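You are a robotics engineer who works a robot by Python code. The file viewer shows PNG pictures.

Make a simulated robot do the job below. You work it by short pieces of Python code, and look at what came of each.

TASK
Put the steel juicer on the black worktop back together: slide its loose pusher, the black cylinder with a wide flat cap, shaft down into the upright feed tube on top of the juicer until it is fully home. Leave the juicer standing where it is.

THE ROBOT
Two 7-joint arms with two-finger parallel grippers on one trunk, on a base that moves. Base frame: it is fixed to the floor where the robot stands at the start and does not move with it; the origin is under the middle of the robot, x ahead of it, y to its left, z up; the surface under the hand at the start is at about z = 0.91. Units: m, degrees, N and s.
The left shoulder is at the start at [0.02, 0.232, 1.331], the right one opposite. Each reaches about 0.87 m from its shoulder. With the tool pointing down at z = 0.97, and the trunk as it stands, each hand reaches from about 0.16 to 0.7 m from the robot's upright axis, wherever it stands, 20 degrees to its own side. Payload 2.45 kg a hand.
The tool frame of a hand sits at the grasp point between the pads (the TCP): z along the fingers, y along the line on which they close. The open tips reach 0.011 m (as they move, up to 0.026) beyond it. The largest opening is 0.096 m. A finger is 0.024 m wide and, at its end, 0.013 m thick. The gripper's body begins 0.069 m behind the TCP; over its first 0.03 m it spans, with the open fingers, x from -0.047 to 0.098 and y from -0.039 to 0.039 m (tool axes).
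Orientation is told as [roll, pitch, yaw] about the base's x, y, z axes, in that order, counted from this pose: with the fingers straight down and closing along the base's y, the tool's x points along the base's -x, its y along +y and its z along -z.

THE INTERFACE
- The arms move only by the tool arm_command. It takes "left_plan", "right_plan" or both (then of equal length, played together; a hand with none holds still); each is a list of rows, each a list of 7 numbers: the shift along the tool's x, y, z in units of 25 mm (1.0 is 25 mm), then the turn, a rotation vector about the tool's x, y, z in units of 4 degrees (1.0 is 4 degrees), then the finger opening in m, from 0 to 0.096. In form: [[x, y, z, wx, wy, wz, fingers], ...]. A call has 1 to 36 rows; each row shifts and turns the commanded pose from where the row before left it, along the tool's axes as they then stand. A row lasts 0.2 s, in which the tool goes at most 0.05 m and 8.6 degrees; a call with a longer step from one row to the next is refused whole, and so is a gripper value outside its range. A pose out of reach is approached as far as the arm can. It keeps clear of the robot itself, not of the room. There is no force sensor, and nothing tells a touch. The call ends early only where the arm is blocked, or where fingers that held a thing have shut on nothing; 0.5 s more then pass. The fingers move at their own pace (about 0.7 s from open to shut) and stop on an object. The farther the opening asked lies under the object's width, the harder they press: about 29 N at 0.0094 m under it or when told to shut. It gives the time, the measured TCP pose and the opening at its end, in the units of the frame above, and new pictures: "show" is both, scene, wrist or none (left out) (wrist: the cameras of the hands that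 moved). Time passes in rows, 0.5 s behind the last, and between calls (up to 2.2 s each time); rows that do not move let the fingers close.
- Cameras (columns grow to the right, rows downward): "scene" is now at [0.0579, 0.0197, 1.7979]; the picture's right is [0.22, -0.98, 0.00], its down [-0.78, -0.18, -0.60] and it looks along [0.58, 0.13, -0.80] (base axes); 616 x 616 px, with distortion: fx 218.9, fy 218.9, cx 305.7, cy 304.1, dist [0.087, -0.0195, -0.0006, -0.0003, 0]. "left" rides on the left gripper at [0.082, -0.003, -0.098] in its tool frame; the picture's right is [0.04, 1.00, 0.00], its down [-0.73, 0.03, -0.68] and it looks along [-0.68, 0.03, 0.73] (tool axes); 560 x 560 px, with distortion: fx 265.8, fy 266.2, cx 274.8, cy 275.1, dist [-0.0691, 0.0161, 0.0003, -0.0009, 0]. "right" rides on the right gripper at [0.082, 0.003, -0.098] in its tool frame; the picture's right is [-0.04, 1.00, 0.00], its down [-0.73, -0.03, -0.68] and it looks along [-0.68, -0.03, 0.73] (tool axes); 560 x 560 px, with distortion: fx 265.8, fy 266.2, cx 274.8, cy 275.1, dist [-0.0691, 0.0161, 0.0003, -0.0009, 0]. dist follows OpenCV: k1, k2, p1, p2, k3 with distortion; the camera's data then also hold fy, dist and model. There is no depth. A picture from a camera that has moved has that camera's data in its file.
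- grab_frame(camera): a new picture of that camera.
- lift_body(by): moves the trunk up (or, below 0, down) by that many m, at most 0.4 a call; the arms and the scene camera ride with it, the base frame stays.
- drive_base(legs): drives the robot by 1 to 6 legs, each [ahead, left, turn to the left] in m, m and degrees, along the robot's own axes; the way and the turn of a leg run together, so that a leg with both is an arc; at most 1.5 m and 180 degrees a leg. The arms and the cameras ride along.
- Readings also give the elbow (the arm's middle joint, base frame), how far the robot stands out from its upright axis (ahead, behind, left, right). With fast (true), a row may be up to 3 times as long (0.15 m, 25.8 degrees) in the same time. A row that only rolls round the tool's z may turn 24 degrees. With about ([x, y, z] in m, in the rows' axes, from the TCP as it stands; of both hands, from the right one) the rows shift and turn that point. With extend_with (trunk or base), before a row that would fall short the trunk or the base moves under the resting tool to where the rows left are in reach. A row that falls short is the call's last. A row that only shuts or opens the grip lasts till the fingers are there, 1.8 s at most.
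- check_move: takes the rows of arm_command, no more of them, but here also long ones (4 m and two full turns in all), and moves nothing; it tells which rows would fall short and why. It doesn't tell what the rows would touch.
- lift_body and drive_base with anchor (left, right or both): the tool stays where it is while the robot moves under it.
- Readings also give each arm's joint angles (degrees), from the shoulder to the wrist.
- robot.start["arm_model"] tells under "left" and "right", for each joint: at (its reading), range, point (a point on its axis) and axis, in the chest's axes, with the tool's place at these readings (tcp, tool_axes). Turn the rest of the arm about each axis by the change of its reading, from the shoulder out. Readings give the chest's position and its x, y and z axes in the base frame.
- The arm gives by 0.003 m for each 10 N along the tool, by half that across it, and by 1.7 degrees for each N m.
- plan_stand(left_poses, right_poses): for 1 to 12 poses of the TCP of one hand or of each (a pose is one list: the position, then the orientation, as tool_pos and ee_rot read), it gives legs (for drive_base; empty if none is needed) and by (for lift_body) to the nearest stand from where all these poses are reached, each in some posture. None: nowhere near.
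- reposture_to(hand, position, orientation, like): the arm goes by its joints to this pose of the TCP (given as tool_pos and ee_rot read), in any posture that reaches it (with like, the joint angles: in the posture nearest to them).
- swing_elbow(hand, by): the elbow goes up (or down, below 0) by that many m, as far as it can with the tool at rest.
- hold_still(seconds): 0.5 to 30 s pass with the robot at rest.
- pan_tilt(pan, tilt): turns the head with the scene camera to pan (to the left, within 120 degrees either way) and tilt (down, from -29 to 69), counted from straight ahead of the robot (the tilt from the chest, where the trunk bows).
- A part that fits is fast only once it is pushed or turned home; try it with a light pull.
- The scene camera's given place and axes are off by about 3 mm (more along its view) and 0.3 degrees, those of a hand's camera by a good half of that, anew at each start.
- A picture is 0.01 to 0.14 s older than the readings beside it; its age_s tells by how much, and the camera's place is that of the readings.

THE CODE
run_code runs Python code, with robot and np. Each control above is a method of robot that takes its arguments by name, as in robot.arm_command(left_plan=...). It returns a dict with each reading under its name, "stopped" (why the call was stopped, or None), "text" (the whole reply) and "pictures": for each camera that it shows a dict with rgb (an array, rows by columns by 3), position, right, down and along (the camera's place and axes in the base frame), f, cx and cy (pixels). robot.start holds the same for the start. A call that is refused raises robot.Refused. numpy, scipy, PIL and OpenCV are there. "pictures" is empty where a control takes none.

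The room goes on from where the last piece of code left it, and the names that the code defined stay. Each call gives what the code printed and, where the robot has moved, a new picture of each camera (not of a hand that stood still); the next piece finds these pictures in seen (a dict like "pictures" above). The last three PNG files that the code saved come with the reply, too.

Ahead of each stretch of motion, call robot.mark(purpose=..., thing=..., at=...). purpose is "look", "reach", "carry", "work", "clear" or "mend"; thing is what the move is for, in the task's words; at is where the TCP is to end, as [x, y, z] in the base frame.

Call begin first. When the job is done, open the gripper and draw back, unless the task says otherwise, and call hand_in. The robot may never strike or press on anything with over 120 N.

Request:
begin()

```text
The code runs in /workdir/runs/start0.
t: 0.0
left_tool_pos: [0.2531, 0.2903, 1.4031]
left_ee_rot: [0.0, 0.1, 0.0]
left_gripper_width: 0.0956
left_joint angles: [10.2, 130.0, 28.2, 123.6, -35.8, 94.4, -137.2]
left_elbow: [0.0045, 0.4868, 1.5627]
right_tool_pos: [0.383, 0.0243, 1.4729]
right_ee_rot: [-0.1, 0.1, -0.1]
right_gripper_width: 0.096
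right_joint angles: [132.1, 8.9, -86.3, 74.8, 129.0, -108.5, 73.9]
right_elbow: [0.2745, -0.2512, 1.5659]
trunk travel left (down, up): [-0.498, 0.069]
robot x, y, heading: [0.001, -0.0006, 0.1]
stands out: [0.43, 0.276, 0.571, 0.319]
chest position: [0.0051, 0.0029, 1.3304]
chest axes: [[1.0, 0.0, -0.0047], [0.0, 1.0, -0.002], [0.0047, 0.002, 1.0]]
head pan, tilt: [12.5, 53.3]
at 0 s; pictures: scene, right, left
```

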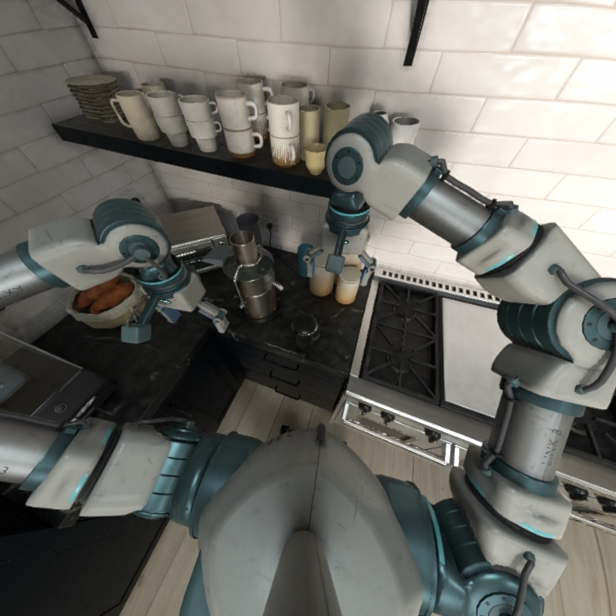

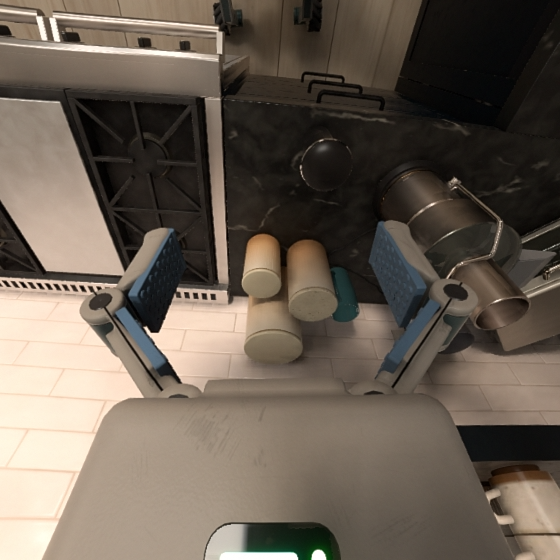

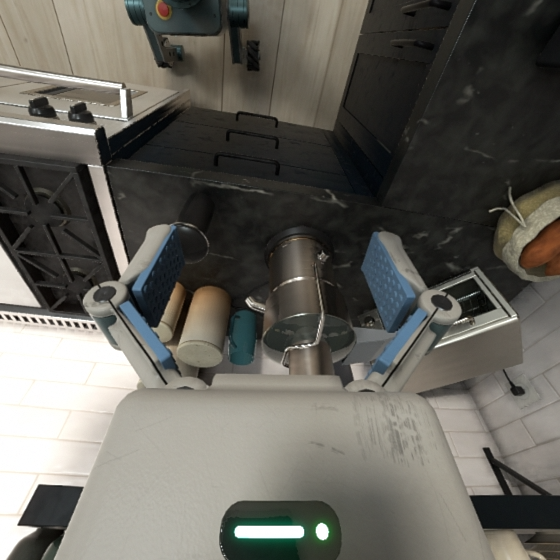

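```python
from PIL import Image
import cv2
S=robot.start
print(S.keys())
P=S['pictures']
for k,p in P.items():
    print(k,{a:b for a,b in p.items() if a!='rgb'})
def crop(p,x0,y0,x1,y1,s,name,gamma=1.0):
    im=p['rgb'][y0:y1,x0:x1].astype(np.float32)/255
    im=(im**gamma*255).astype(np.uint8)
    im=cv2.resize(im,None,fx=s,fy=s,interpolation=cv2.INTER_CUBIC)
    Image.fromarray(im).save(name)
crop(P['scene'],200,200,360,360,6,'a.png',0.6)
crop(P['right'],280,110,560,370,4,'b.png',0.6)
crop(P['left'],140,170,380,400,4,'c.png',0.6)
print(S['arm_model'])
```

```text
dict_keys(['stopped', 'text', 't', 'left_tool_pos', 'left_ee_rot', 'left_gripper_width', 'left_joint angles', 'left_elbow', 'right_tool_pos', 'right_ee_rot', 'right_gripper_width', 'right_joint angles', 'right_elbow', 'trunk travel left (down, up)', 'robot x, y, heading', 'stands out', 'chest position', 'chest axes', 'head pan, tilt', 'pictures', 'arm_model'])
scene {'position': array([0.0579, 0.0197, 1.7979]), 'right': array([ 0.2171, -0.9761,  0.0015]), 'down': array([-0.7839, -0.1752, -0.5956]), 'along': array([ 0.5817,  0.1282, -0.8033]), 'f': 218.9, 'cx': 305.7, 'cy': 304.1, 'fy': 218.9, 'dist': array([ 0.087 , -0.0195, -0.0006, -0.0003,  0.    ]), 'model': 'radial', 'age_s': 0.112}
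right {'position': array([0.3004, 0.027 , 1.5704]), 'right': array([ 0.0392,  0.9992, -0.0026]), 'down': array([ 0.7344, -0.027 ,  0.6781]), 'along': array([ 0.6775, -0.0285, -0.735 ]), 'f': 265.8, 'cx': 274.8, 'cy': 275.1, 'fy': 266.2, 'dist': array([-0.0691,  0.0161,  0.0003, -0.0009,  0.    ]), 'model': 'radial', 'age_s': 0.126}
left {'position': array([0.1716, 0.2852, 1.5021]), 'right': array([-4.010e-02,  9.992e-01, -4.000e-04]), 'down': array([0.7349, 0.0298, 0.6776]), 'along': array([ 0.6771,  0.0269, -0.7355]), 'f': 265.8, 'cx': 274.8, 'cy': 275.1, 'fy': 266.2, 'dist': array([-0.0691,  0.0161,  0.0003, -0.0009,  0.    ]), 'model': 'radial', 'age_s': 0.123}
{'left': {'at': [10.24, 129.96, 28.2, 123.59, -35.82, 94.35, -137.25], 'range': [[-66.0, 170.0], [-23.0, 147.0], [-147.0, 147.0], [2.0, 144.0], [-164.0, 164.0], [-115.0, 115.0], [-172.0, 172.0]], 'point': [[0.0167, 0.1587, 0.0016], [0.0167, 0.2297, 0.0017], [0.0048, 0.3084, 0.0669], [0.0014, 0.483, 0.2347], [0.0861, 0.4286, 0.2674], [0.2438, 0.2828, 0.2842], [0.2441, 0.283, 0.2292]], 'axis': [[0.0, -1.0, -0.002], [0.9836, -0.0004, 0.1802], [0.1157, -0.7652, -0.6333], [0.5865, 0.5673, -0.5781], [-0.7318, 0.677, -0.0781], [0.6787, 0.7344, 0.0066], [-0.0061, -0.0033, 1.0]], 'slides': [False, False, False, False, False, False, False], 'tcp': [0.245, 0.2835, 0.0776], 'tool_axes': [[-1.0, -0.0001, -0.0061], [-0.0001, 1.0, 0.0033], [0.0061, 0.0033, -1.0]]}, 'right': {'at': [132.07, 8.87, -86.3, 74.75, 129.02, -108.53, 73.93], 'range': [[-66.0, 170.0], [-23.0, 147.0], [-147.0, 147.0], [2.0, 144.0], [-164.0, 164.0], [-115.0, 115.0], [-172.0, 172.0]], 'point': [[0.0167, -0.1641, 0.0009], [0.0167, -0.2351, 0.0008], [0.0921, -0.2511, 0.0691], [0.27, -0.2585, 0.2331], [0.3174, -0.1787, 0.2841], [0.3735, 0.0173, 0.3535], [0.3739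, 0.0175, 0.2985]], 'axis': [[0.0, -1.0, -0.002], [0.6719, 0.0015, -0.7407], [0.7318, -0.1556, 0.6635], [-0.6778, -0.0652, 0.7323], [0.2607, 0.9101, 0.3223], [0.9609, -0.277, 0.0051], [0.0062, 0.0032, -1.0]], 'slides': [False, False, False, False, False, False, False], 'tcp': [0.3748, 0.018, 0.1469], 'tool_axes': [[-1.0, 0.0003, -0.0062], [0.0003, 1.0, 0.0032], [0.0062, 0.0032, -1.0]]}}
at 0 s; pictures: a.png, b.png, c.png
```

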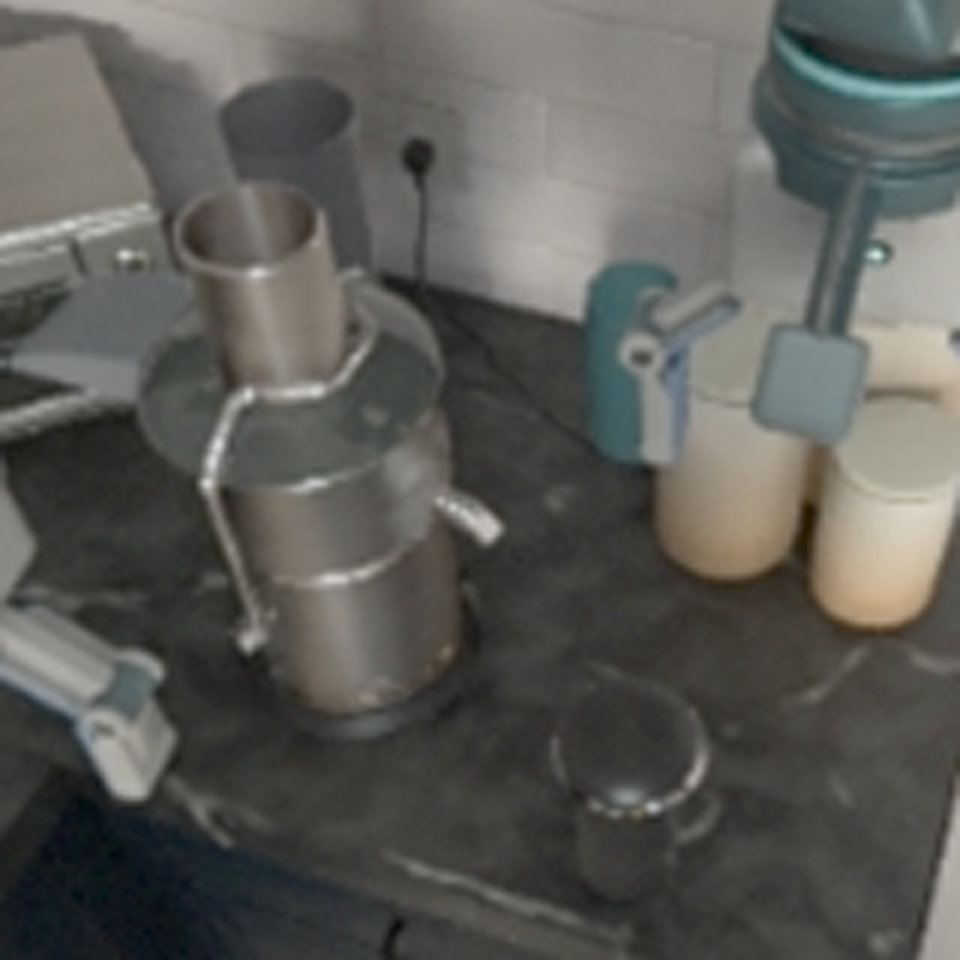

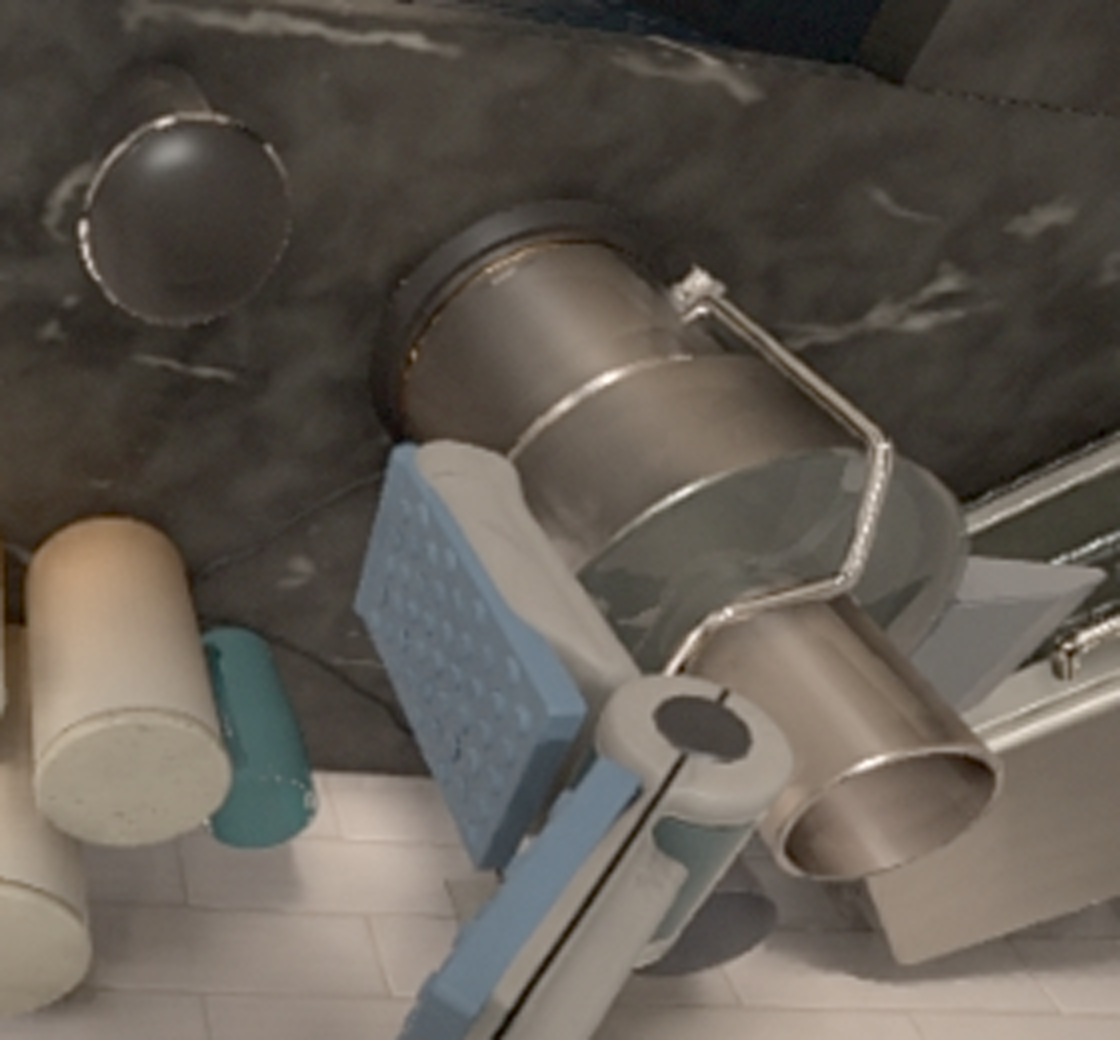

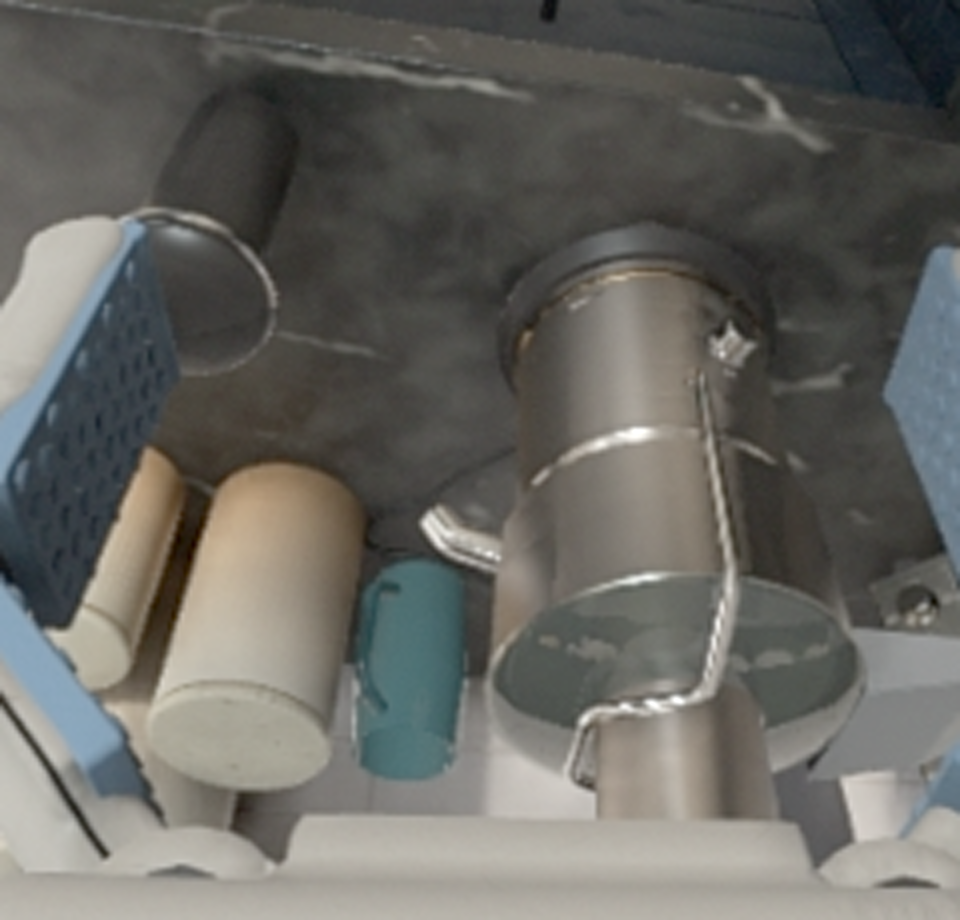

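```python
from scipy.optimize import least_squares
from scipy.spatial.transform import Rotation as Rot
def K(p): return np.array([[p['f'],0,p['cx']],[0,p.get('fy',p['f']),p['cy']],[0,0,1]])
def Rc(p):
    R=np.array([p['right'],p['down'],p['along']]).T
    u,s,vt=np.linalg.svd(R); return u@vt
def ray(p,uv):
    uv=np.array(uv,float).reshape(-1,1,2)
    n=cv2.undistortPointsIter(uv,K(p),np.array(p['dist'],float),None,None,(3,100,1e-10)).reshape(-1,2)
    d=np.c_[n,np.ones(len(n))]@Rc(p).T
    return d/np.linalg.norm(d,axis=1)[:,None]
def proj(p,X):
    X=np.array(X,float).reshape(-1,3)
    c=(X-p['position'])@Rc(p)
    return cv2.projectPoints(c.reshape(-1,1,3),np.zeros(3),np.zeros(3),K(p),np.array(p['dist'],float))[0].reshape(-1,2)
def atz(p,uv,z):
    d=ray(p,uv); return p['position']+d*((z-p['position'][2])/d[:,2])[:,None]
def tri(obs):
    A=np.zeros((3,3));b=np.zeros(3)
    for p,uv in obs:
        d=ray(p,uv)[0];M=np.eye(3)-np.outer(d,d);A+=M;b+=M@p['position']
    X=np.linalg.solve(A,b)
    return X,[np.round(proj(p,X)[0]-np.array(uv),1) for p,uv in obs]
def uc(pts,x0,y0,s): return (np.array(pts,float)+0.5)/s-0.5+[x0,y0]
def fitc(obs,x0):
    def f(q):
        r=[]
        for p,uv in obs:
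            X=atz(p,uv,q[2]); r+=list(np.linalg.norm(X[:,:2]-q[:2],axis=1)-q[3])
        return np.array(r)
    s=least_squares(f,x0); return s.x,np.round(s.fun*1000,1)
sc,rt,lf=P['scene'],P['right'],P['left']
cap=[(sc,uc([(555,745),(565,783),(590,805),(620,813),(655,808),(690,785),(706,755),(690,710),(660,685),(600,672)],200,200,6)),
(rt,uc([(83,235),(95,280),(130,313),(180,325),(240,305),(280,255),(289,215),(280,165),(245,128),(200,116),(150,125),(105,165)],280,110,4)),
(lf,uc([(135,214),(180,215),(230,238),(262,272),(274,305),(262,345),(225,368),(190,373)],140,170,4))]
print(fitc(cap,[0.45,0.13,1.1,0.045]))
tube=[(sc,uc([(176,235),(190,262),(220,274),(260,273),(300,255),(324,220),(305,192),(265,182),(220,188),(190,207)],200,200,6)),
(rt,uc([(776,850),(790,810),(830,780),(880,760),(930,748),(975,750),(1000,775),(985,815),(940,850),(880,875),(825,882),(790,872)],280,110,4))]
print(fitc(tube,[0.5,0.3,1.3,0.04]))
crop(sc,280,300,330,360,16,'a.png',0.5)
crop(rt,290,115,365,200,12,'b.png',0.5)
crop(lf,160,180,230,270,12,'c.png',0.5)
```

```text
(array([0.48590122, 0.11639887, 1.07877235, 0.0488251 ]), array([ 0.8,  1.4,  1.2, -0.1, -2.1, -3.1, -1.8, -2.7,  1.4, 12.5,  1.7,
        1. , -0.7, -1.8, -3. , -4.4, -4.4, -2.4, -0.4,  1. ,  2.9,  2.4,
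       -0.3,  0.6,  0.5,  0.5,  0.8,  0.1, -1. , -0.7]))
(array([0.64723038, 0.38478727, 1.30676943, 0.04335278]), array([-3. , -3. , -2.6, -2.5, -2.8,  1.3,  3.4,  3. ,  2.2, -1. , -2.9,
        2.1,  3.1,  1.9,  2.6,  2.6,  1.3,  1. ,  0.3, -0.8, -2.5, -3.8]))
at 0 s; pictures: a.png, b.png, c.png
```

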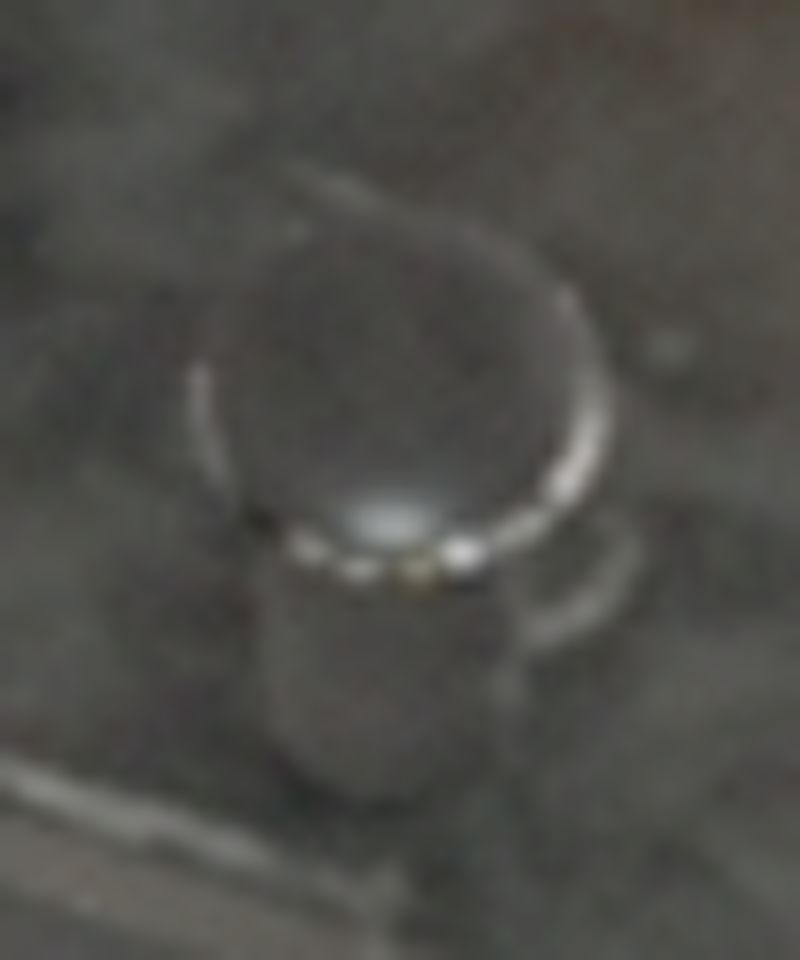

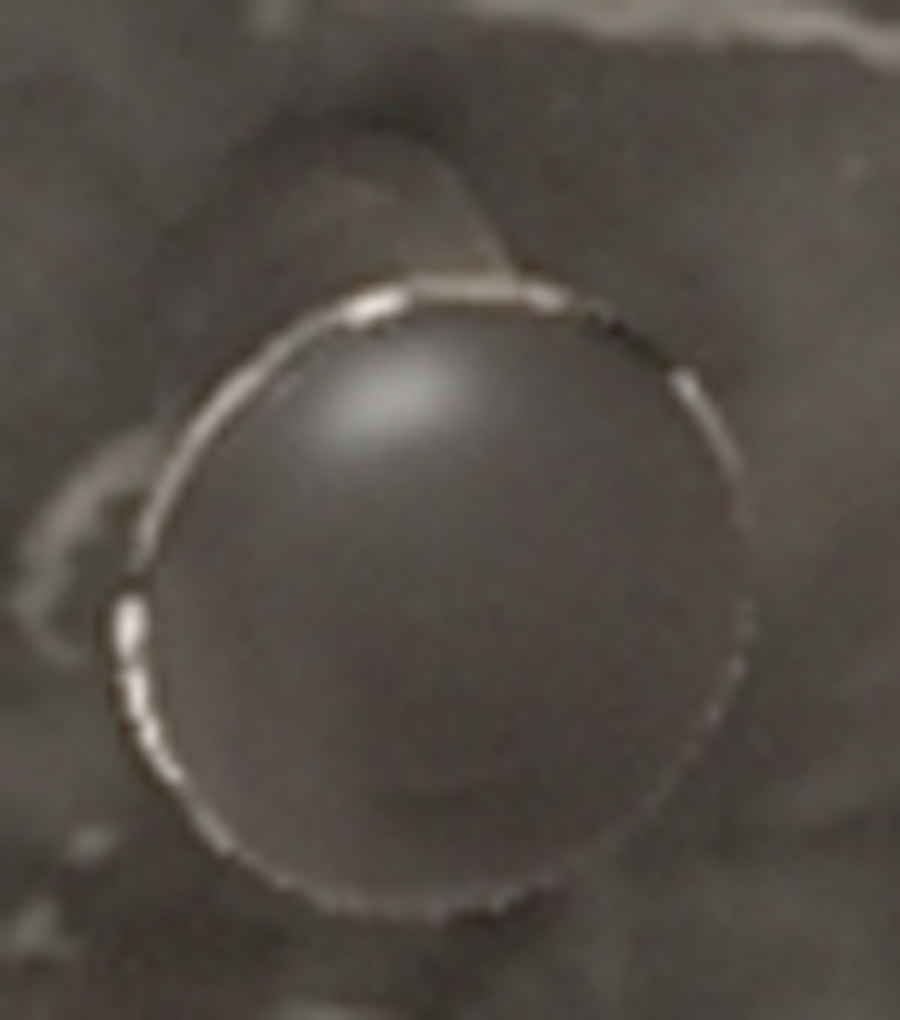

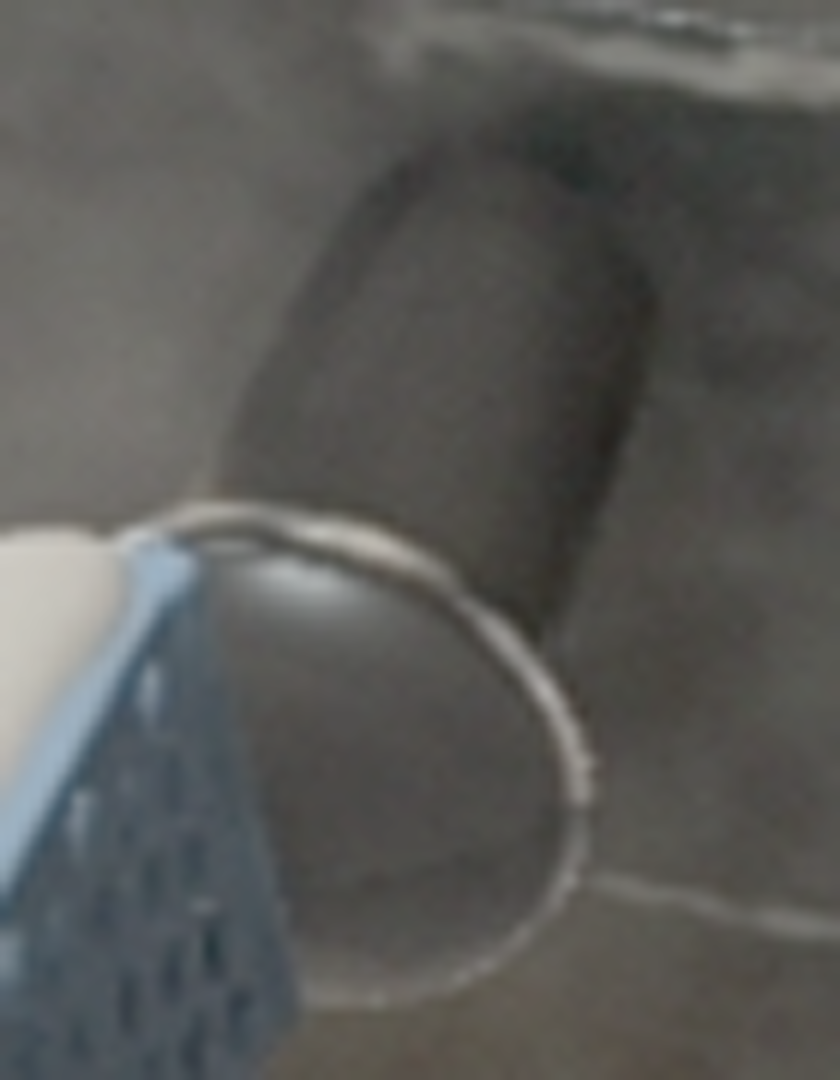

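```python
def avg(cam,n=6):
    fs=[robot.grab_frame(camera=cam)['pictures'][cam] for i in range(n)]
    p=dict(fs[-1]); p['rgb']=np.clip(np.mean([f['rgb'].astype(float) for f in fs],0)+.5,0,255).astype(np.uint8); return p
sc,rt,lf=avg('scene'),avg('right'),avg('left')
sc0,rt0,lf0=sc,rt,lf
for p in (sc,rt,lf): print(p['position'],p['along'])
def ortho(p,z,name,x=(0.1,1.2),y=(-0.4,1.0),res=0.00125,gamma=0.6):
    xs=np.arange(x[1],x[0],-res);ys=np.arange(y[1],y[0],-res)
    YY,XX=np.meshgrid(ys,xs)
    uv=proj(p,np.c_[XX.ravel(),YY.ravel(),np.full(XX.size,z)]).reshape(*XX.shape,2).astype(np.float32)
    im=cv2.remap(p['rgb'],uv[...,0],uv[...,1],cv2.INTER_CUBIC)
    im=((im/255.)**gamma*255).astype(np.uint8)
    for v in np.arange(np.ceil(x[0]*10),x[1]*10):
        r=int((x[1]-v/10)/res);cv2.line(im,(0,r),(12,r),(255,255,0));cv2.putText(im,'%.1f'%(v/10),(14,r+4),0,0.45,(255,255,0))
        for w in np.arange(np.ceil(y[0]*10),y[1]*10):
            c=int((y[1]-w/10)/res);cv2.circle(im,(c,r),1,(255,255,0));cv2.putText(im,'%.1f'%(w/10),(c-10,14),0,0.45,(255,255,0))
    Image.fromarray(im).save(name)
ortho(sc,0.91,'a.png')
crop(sc,30,30,450,400,3,'b.png',0.6)
crop(rt,0,0,560,560,2,'c.png',0.6)
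```

```text
[0.0579 0.0197 1.7979] [ 0.5817  0.1282 -0.8033]
[0.3004 0.027  1.5704] [ 0.6775 -0.0285 -0.735 ]
[0.1716 0.2852 1.5021] [ 0.6771  0.0269 -0.7355]
at 0 s; pictures: a.png, b.png, c.png
```

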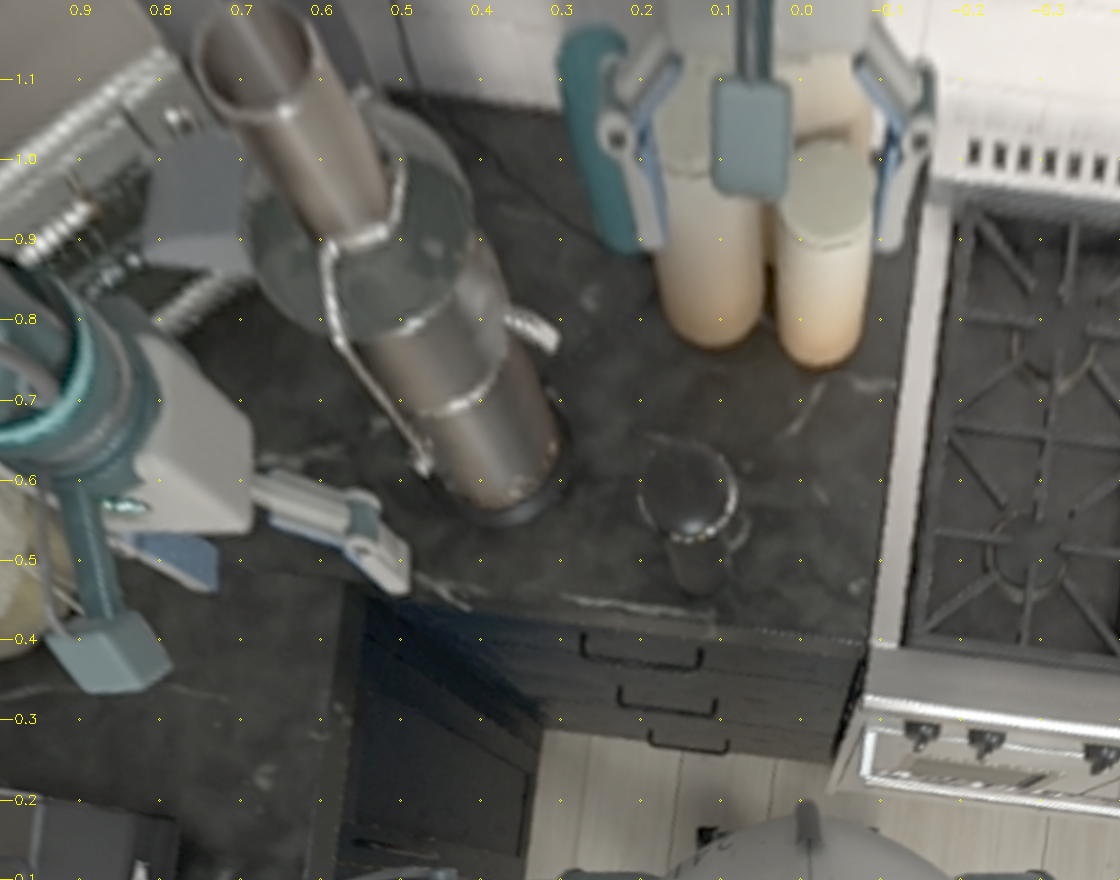

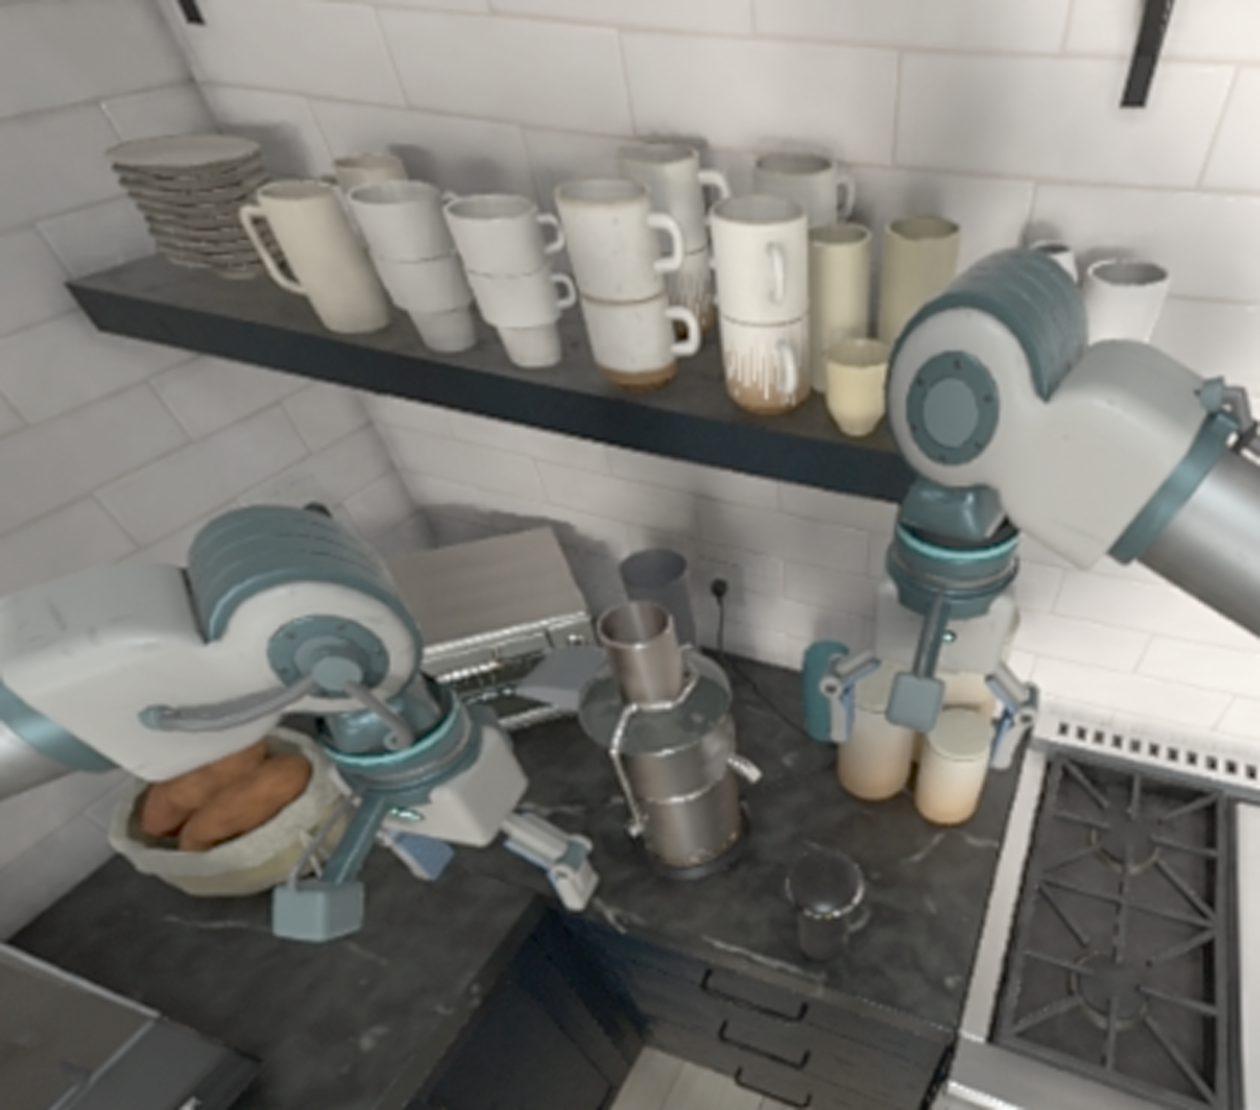

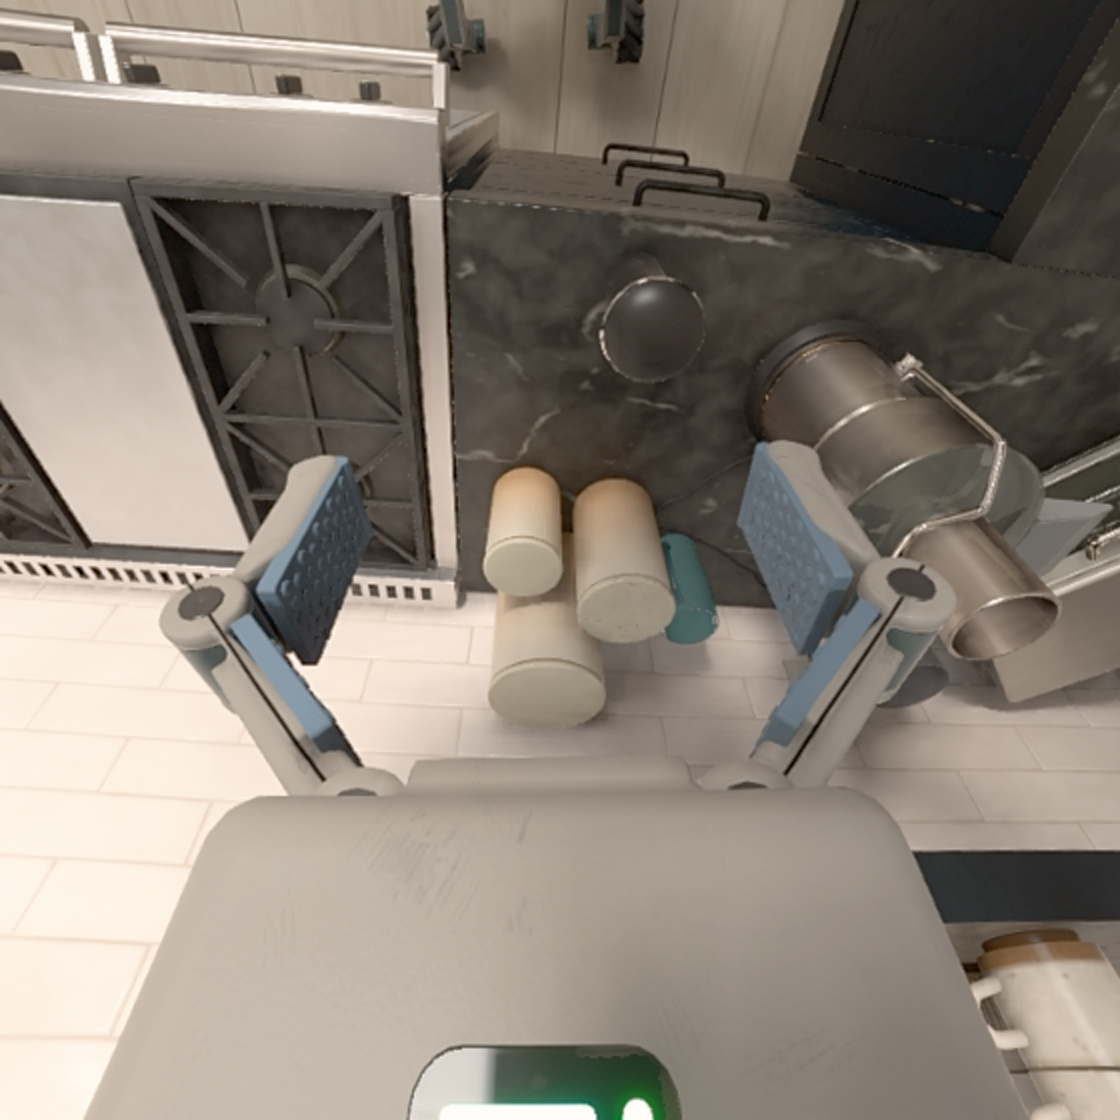

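```python
def fitline(obs,x0):
    def f(q):
        r=[]
        for p,uv in obs:
            d=ray(p,uv)
            u=np.array([np.sin(q[2]),np.cos(q[2]),0]); a=np.array([q[0],0,q[1]])
            n=np.cross(d,u);n/=np.linalg.norm(n,axis=1)[:,None]
            r+=list(n@(a-p['position']))
        return np.array(r)
    s=least_squares(f,x0);return s.x,np.round(s.fun*1000,1)
print('top',fitline([(sc,uc([(67,284),(480,372),(895,452)],30,30,3)),(rt,uc([(945,922),(1119,920)],0,0,2)),(lf,[(38,485),(84,487),(470,521),(559,523)][2:])],[0.75,1.5,0.1]))
print('bot',fitline([(sc,uc([(102,331),(500,418),(900,501)],30,30,3)),(rt,uc([(915,852),(1119,850)],0,0,2)),(lf,[(38,485),(84,487),(468,495),(559,497)])],[0.75,1.5,0.1]))
crop(sc,220,220,270,270,16,'a.png',0.7)
crop(rt,450,260,540,340,10,'b.png',0.7)
crop(lf,160,180,230,270,12,'c.png',0.45)
```

```text
top (array([0.75055102, 1.47494358, 0.13002636]), array([-0.2,  1.6,  1.2, -3.5, -2.9,  3.5,  0.5]))
bot (array([0.73535468, 1.43365861, 0.13058512]), array([-0.2, -1.7, -1. ,  1.9,  3.5, -1.3, -0.4,  1. , -2. ]))
at 0 s; pictures: a.png, b.png, c.png
```

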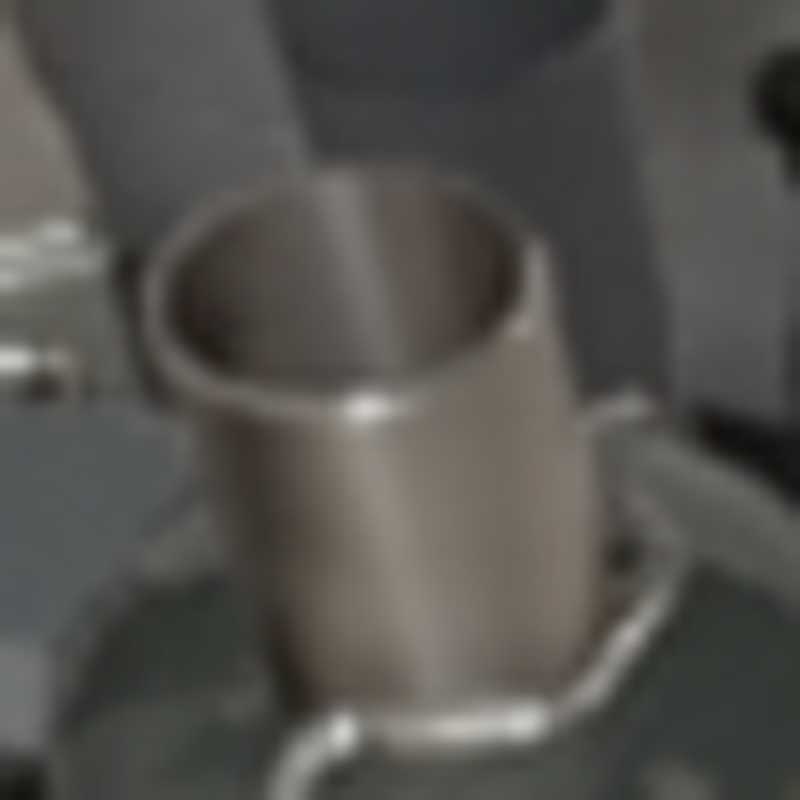

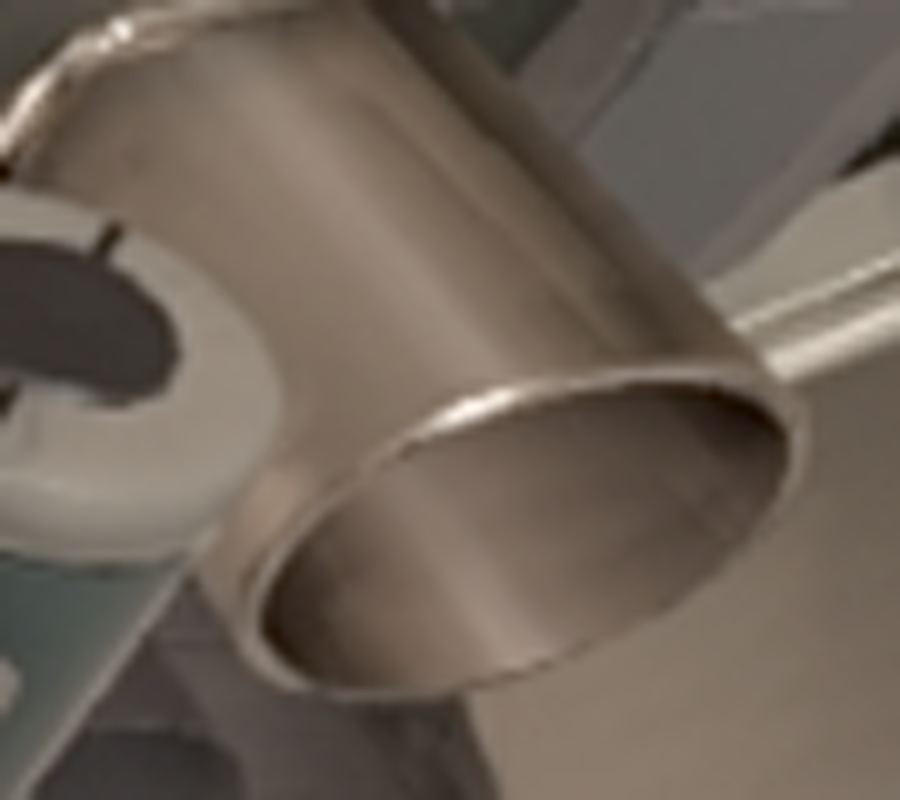

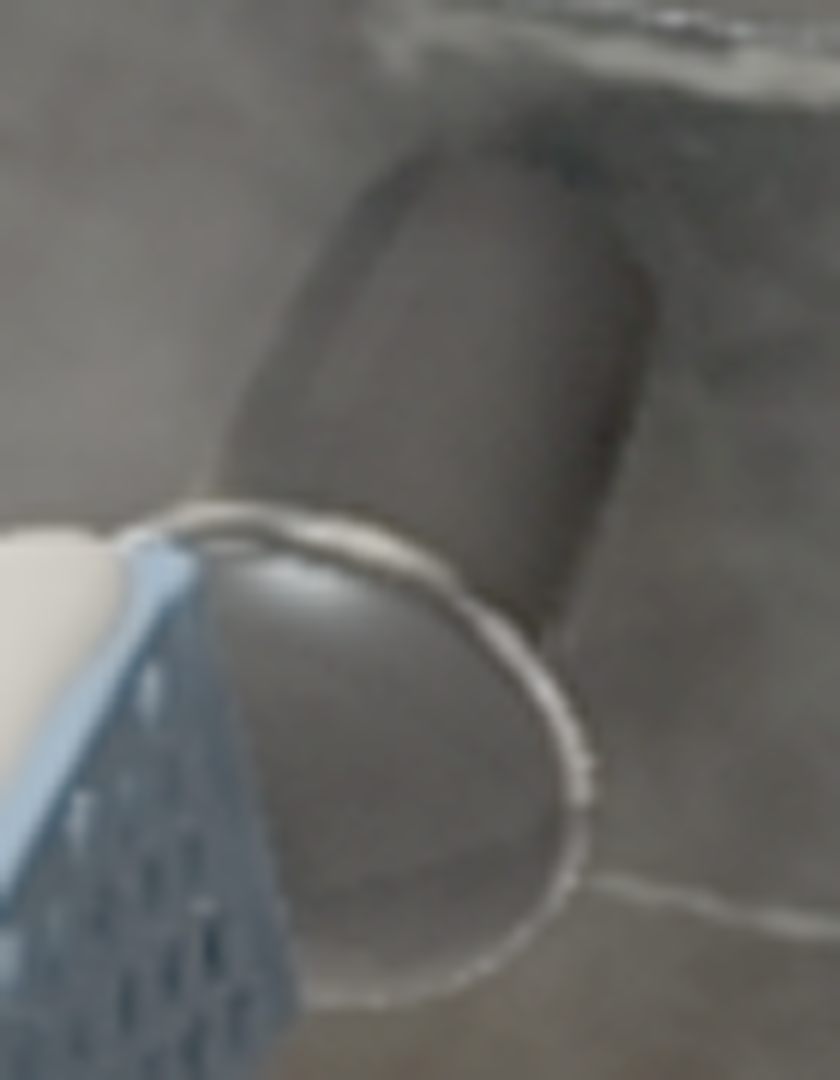

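```python
tin=[(sc,uc([(165,310),(185,355),(240,385),(310,397),(380,390),(450,365),(505,320),(522,270),(500,220),(450,188),(380,177),(300,187),(230,215),(185,260)],220,220,16)),
(rt,uc([(262,620),(285,565),(340,505),(420,455),(520,412),(620,385),(690,381),(750,398),(788,440),(778,485),(730,545),(650,608),(560,655),(470,683),(380,692),(310,683),(275,655)],450,260,10))]
print(fitc(tin,[0.65,0.38,1.3,0.04]))
for o in tin:
    for z in (1.29,1.30,1.31,1.32):
        X=atz(o[0],o[1],z)
        s=least_squares(lambda q:np.linalg.norm(X[:,:2]-q[:2],axis=1)-q[2],[0.65,0.38,0.04]);print(z,s.x.round(4),np.std(s.fun).round(4))
cap=[(sc,uc([(190,390),(205,470),(300,560),(360,582),(460,572),(540,530),(590,475),(610,410),(580,300),(500,225)],280,300,16)),
(rt,uc([(115,620),(140,510),(200,405),(300,325),(420,277),(550,288),(690,370),(748,480),(756,620),(720,730),(640,820),(520,900),(420,918),(280,888),(170,785),(125,700)],290,115,12)),
(lf,uc([(135,530),(220,500),(330,512),(430,555),(520,635),(580,730),(594,800),(580,880),(520,950),(440,995),(340,1008)],160,180,12))]
print(fitc(cap,[0.45,0.13,1.1,0.045]))
for o in cap:
    for z in (1.07,1.08,1.09):
        X=atz(o[0],o[1],z)
        s=least_squares(lambda q:np.linalg.norm(X[:,:2]-q[:2],axis=1)-q[2],[0.48,0.12,0.04]);print(z,s.x.round(4),np.std(s.fun).round(4))
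def side(p,uv,c):
    d=ray(p,uv);o=p['position']
    h=d[:,:2]/np.linalg.norm(d[:,:2],axis=1)[:,None]
    v=np.array(c[:2])-o[:2]
    off=h[:,1]*v[0]-h[:,0]*v[1]
    t=(h@v)/np.linalg.norm(d[:,:2],axis=1)
    return np.c_[off,o[2]+t*d[:,2]].round(4)
c=[0.486,0.1164]
print(side(lf,uc([(222,470),(270,350),(330,240),(548,635),(600,490),(655,320)],160,180,12),c))
print(side(sc,uc([(255,590),(262,700),(505,600),(490,720)],280,300,16),c))
print(atz(lf,uc([(370,190),(440,145),(520,155),(590,200),(650,280)],160,180,12),0.91))
print(atz(rt,uc([(230,180),(330,125),(410,135),(460,185)],290,115,12),0.91))
print(atz(sc,uc([(280,750),(360,805),(440,785)],280,300,16),0.91))
```

```text
(array([0.64592336, 0.38438272, 1.30785991, 0.03887365]), array([-2.2, -2.8, -3.9, -3.9, -3.5, -2.3, -0.5,  1.1,  2.6,  3.8,  3.2,
        1.7,  0.4, -2.1, -1. , -0.5,  0.9,  1.2,  2.2,  3.7,  4.3,  3.7,
        3.1,  1.6, -0.7, -1.5, -1.4, -1.6, -2.2, -1.6, -1.9]))
1.29 [0.6711 0.3972 0.0397] 0.0005
1.3 [0.659  0.3897 0.0389] 0.0005
1.31 [0.6469 0.3823 0.0381] 0.0005
1.32 [0.6348 0.3749 0.0373] 0.0005
1.29 [0.6663 0.409  0.0419] 0.0007
1.3 [0.6533 0.3954 0.0404] 0.0007
1.31 [0.6402 0.3818 0.0389] 0.0006
1.32 [0.6272 0.3682 0.0374] 0.0006
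(array([0.48635347, 0.11600188, 1.07495028, 0.05028862]), array([ 2.7,  2.3,  0.7,  0.9, -1.7, -3. , -2.6, -2.3, -0.3,  4.3,  2. ,
        1.9,  2.3,  1.5,  1.5, -0.1, -1.1, -2.3, -2.8, -2.4, -3.6, -1.8,
       -1.6, -1.1, -0.8,  1.2, -3.4, -0.1,  0.9,  1.1,  0.2,  0.5,  0.6,
        1.1,  0.7,  2. ,  2.4]))
1.07 [0.4913 0.1198 0.052 ] 0.001
1.08 [0.4853 0.1185 0.0512] 0.001
1.09 [0.4794 0.1171 0.0505] 0.001
1.07 [0.4868 0.1148 0.0502] 0.0005
1.08 [0.4831 0.113  0.0492] 0.0005
1.09 [0.4794 0.1113 0.0482] 0.0005
1.07 [0.4911 0.1148 0.0512] 0.0011
1.08 [0.4837 0.1188 0.05  ] 0.0011
1.09 [0.4763 0.1227 0.0488] 0.001
[[-0.0298  1.0107]
 [-0.0321  0.9702]
 [-0.0319  0.9259]
 [ 0.0328  1.0166]
 [ 0.033   0.9663]
 [ 0.0321  0.899 ]]
[[ 0.0401  0.9856]
 [ 0.0404  0.9228]
 [-0.0254  0.9757]
 [-0.0226  0.905 ]]
[[0.46550893 0.09429499 0.91      ]
 [0.45548814 0.10984419 0.91      ]
 [0.45715855 0.12548455 0.91      ]
 [0.46639822 0.13826341 0.91      ]
 [0.48363418 0.1483999  0.91      ]]
[[0.46165181 0.09645643 0.91      ]
 [0.45252074 0.11492409 0.91      ]
 [0.45466601 0.13013772 0.91      ]
 [0.46372784 0.14032149 0.91      ]]
[[0.46607517 0.14825435 0.91      ]
 [0.45504989 0.12306995 0.91      ]
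 [0.46551227 0.10304839 0.91      ]]
at 0 s; pictures: none, as the robot has not moved
```

```python
R0=np.diag([-1.,1,-1])
def Rof(e): return Rot.from_euler('xyz',e,degrees=True).as_matrix()@R0
def eof(R): return Rot.from_matrix(R@R0.T).as_euler('xyz',degrees=True)
def Rside(yaw,pitch=0):
    return Rot.from_euler('ZY',[yaw,pitch],degrees=True).as_matrix()@np.array([[0,0,1.],[0,-1,0],[1,0,0]])
def rows_from(p,R,poses):
    rows=[]
    for (p1,R1,g) in poses:
        d=R.T@(np.array(p1)-p)/0.025; w=Rot.from_matrix(R.T@R1).as_rotvec(degrees=True)/4
        rows.append([*map(float,d),*map(float,w),float(g)]);p,R=np.array(p1),R1
    return rows
AM=S['arm_model']['left']
def fk(q,st=S):
    Rr=np.eye(3);t=np.zeros(3);pts=[]
    for i in range(7):
        a=np.array(AM['axis'][i]);a/=np.linalg.norm(a);pt=np.array(AM['point'][i])
        pts.append(Rr@pt+t)
        Ri=Rot.from_rotvec(a*np.radians(q[i]-AM['at'][i])).as_matrix()
        t=t+Rr@(pt-Ri@pt);Rr=Rr@Ri
    C=np.array(st['chest axes']).T;c=np.array(st['chest position'])
    return C@(Rr@np.array(AM['tcp'])+t)+c, C@Rr@np.array(AM['tool_axes']).T, np.array(pts)@C.T+c
print(fk(S['left_joint angles']))
rng=np.array(AM['range'])
def ik(p,R,q0,st=S):
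    def f(q):
        a,b,_=fk(q,st)
        return np.r_[(a-p)*1000,Rot.from_matrix(b.T@R).as_rotvec(degrees=True)*3,(q-q0)*0.02,(q-rng.mean(1))*0.005]
    s=least_squares(f,np.clip(q0,rng[:,0]+3.1,rng[:,1]-3.1),bounds=(rng[:,0]+3,rng[:,1]-3));return s.x,np.linalg.norm(s.fun[:6])
pc=np.array([0.485,0.116,1.045]);yaw=-25
Rg=Rside(yaw);pre=pc-0.11*Rg[:,2]
p0=np.array(S['left_tool_pos']);Rs=Rof(S['left_ee_rot'])
def ease(n,k=0.2):
    t=(np.arange(n)+.5)/n;v=np.minimum(1,np.minimum(t,1-t)/k);return np.cumsum(v)/v.sum()
def swingtwist(Ra,Rb):
    ax=np.cross(Ra[:,2],Rb[:,2]);ang=np.arctan2(np.linalg.norm(ax),Ra[:,2]@Rb[:,2]);sw=ax/np.linalg.norm(ax)*ang
    tw=Rot.from_matrix((Rot.from_rotvec(sw).as_matrix()@Ra).T@Rb).as_rotvec()[2]
    return sw,tw
sw,tw=swingtwist(Rs,Rg);print(np.degrees(tw),pre)
for tw_ in (tw,tw-np.sign(tw)*2*np.pi):
    poses=[(p0+(pre-p0)*s,Rot.from_rotvec(sw*s).as_matrix()@Rs@Rot.from_rotvec([0,0,tw_*s]).as_matrix(),0.096) for s in ease(30,0.1)]
    q=np.array(S['left_joint angles'])
    for i,(a,b,g) in enumerate(poses):
        q,e=ik(a,b,q)
        if i%3==2: print(i,q.round(0),round(e,1),fk(q)[2][[3,5]].round(2).tolist())
    print(robot.check_move(left_plan=rows_from(p0,Rs,poses))['text'])
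```

```text
(array([0.25029306, 0.28659284, 1.40611476]), array([[-1.00002915e+00, -9.50031242e-04, -2.74153919e-04],
       [-9.80228330e-04,  1.00000405e+00,  2.42589545e-03],
       [ 2.72128549e-04,  2.42674913e-03, -1.00003411e+00]]), array([[0.02180752, 0.1616032 , 1.33160411],
       [0.02180796, 0.2326034 , 1.33156211],
       [0.01025023, 0.31138762, 1.39672289],
       [0.00773444, 0.48620776, 1.56431166],
       [0.09261505, 0.43184939, 1.59661184],
       [0.25040996, 0.28607345, 1.61272144],
       [0.25035938, 0.28622537, 1.55771977]]))
-154.9577047135503 [0.38530614 0.16248801 1.045     ]
2 [  11.  127.   26.  128.  -40.   88. -127.] 0.0 [[0.01, 0.5, 1.55], [0.24, 0.29, 1.59]]
5 [  15.  124.   20.  137.  -47.   74. -106.] 0.0 [[-0.0, 0.51, 1.53], [0.23, 0.29, 1.54]]
8 [  18.  139.    3.  141.  -41.   48. -102.] 16.2 [[-0.03, 0.45, 1.59], [0.23, 0.3, 1.5]]
11 [ 10. 144.  -2. 141. -36.  32. -96.] 43.6 [[0.01, 0.44, 1.61], [0.26, 0.31, 1.46]]
14 [  -1.  144.   -7.  141.  -21.   15. -103.] 64.9 [[0.06, 0.44, 1.61], [0.27, 0.33, 1.4]]
17 [ -11.  125.   -9.  141.   32.   -0. -160.] 75.6 [[0.09, 0.52, 1.51], [0.27, 0.35, 1.31]]
20 [ -25.   78.   -4.  141.   15.  -14. -169.] 64.8 [[0.02, 0.57, 1.25], [0.23, 0.34, 1.19]]
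23 [ -25.   48.  -11.  141.    0.  -21. -169.] 29.3 [[-0.05, 0.48, 1.11], [0.2, 0.29, 1.12]]
26 [ -26.   35.  -14.  137.  -10.  -16. -155.] 0.0 [[-0.08, 0.42, 1.06], [0.19, 0.26, 1.08]]
29 [ -26.   30.  -15.  130.  -22.   -6. -140.] 0.0 [[-0.08, 0.4, 1.05], [0.2, 0.25, 1.04]]
left hand would fall short: row 9, 10, 11, 12, 13, 14, 15, 16, 17, 18, 19, 20, 21 (row 9: joint 4 at its end (1 is at the shoulder); short by 0.008 m and 3.0 degrees; another posture of the arm reaches the last pose; with extend_with the robot looks for a place from which the rows are in reach)
2 [   8.  124.   31.  128.  -41.   90. -144.] 0.0 [[0.02, 0.51, 1.54], [0.24, 0.29, 1.59]]
5 [   7.  116.   31.  137.  -52.   81. -159.] 0.0 [[0.03, 0.53, 1.5], [0.23, 0.29, 1.54]]
8 [ -63.  102.  103.  141.  -68.   92. -169.] 16.6 [[0.11, 0.56, 1.38], [0.23, 0.29, 1.5]]
11 [ -63.  115.   95.  141.  -79.   91. -169.] 71.6 [[0.17, 0.53, 1.41], [0.26, 0.23, 1.48]]
14 [  -2.  144.  -13.  141. -161.  -13. -149.] 67.2 [[0.06, 0.44, 1.6], [0.27, 0.35, 1.38]]
17 [ -14.  140.   -3.  141. -161.    0. -169.] 79.6 [[0.11, 0.45, 1.58], [0.29, 0.32, 1.35]]
20 [ -32.  144.   13.  141. -161.   23. -169.] 115.6 [[0.2, 0.43, 1.56], [0.3, 0.26, 1.31]]
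23 [ -53.  144.   28.  141. -161.   55. -169.] 166.8 [[0.27, 0.42, 1.48], [0.29, 0.21, 1.25]]
26 [ -63.  144.   33.  141. -161.   73. -169.] 225.8 [[0.29, 0.42, 1.44], [0.27, 0.19, 1.22]]
29 [ -63.  144.   32.  141. -161.   74. -169.] 257.8 [[0.29, 0.42, 1.44], [0.27, 0.19, 1.22]]
left hand would fall short: row 9, 10, 11, 12, 13, 14, 15, 16, 17, 18, 19, 20, 21, 22, 23, 24, 25, 26, 27, 28, 29 (row 9: joint 4, 7 at its end (1 is at the shoulder); short by 0.009 m and 5.0 degrees; another posture of the arm reaches the last pose; with extend_with the robot looks for a place from which the rows are in reach)
at 0 s; pictures: scene
```

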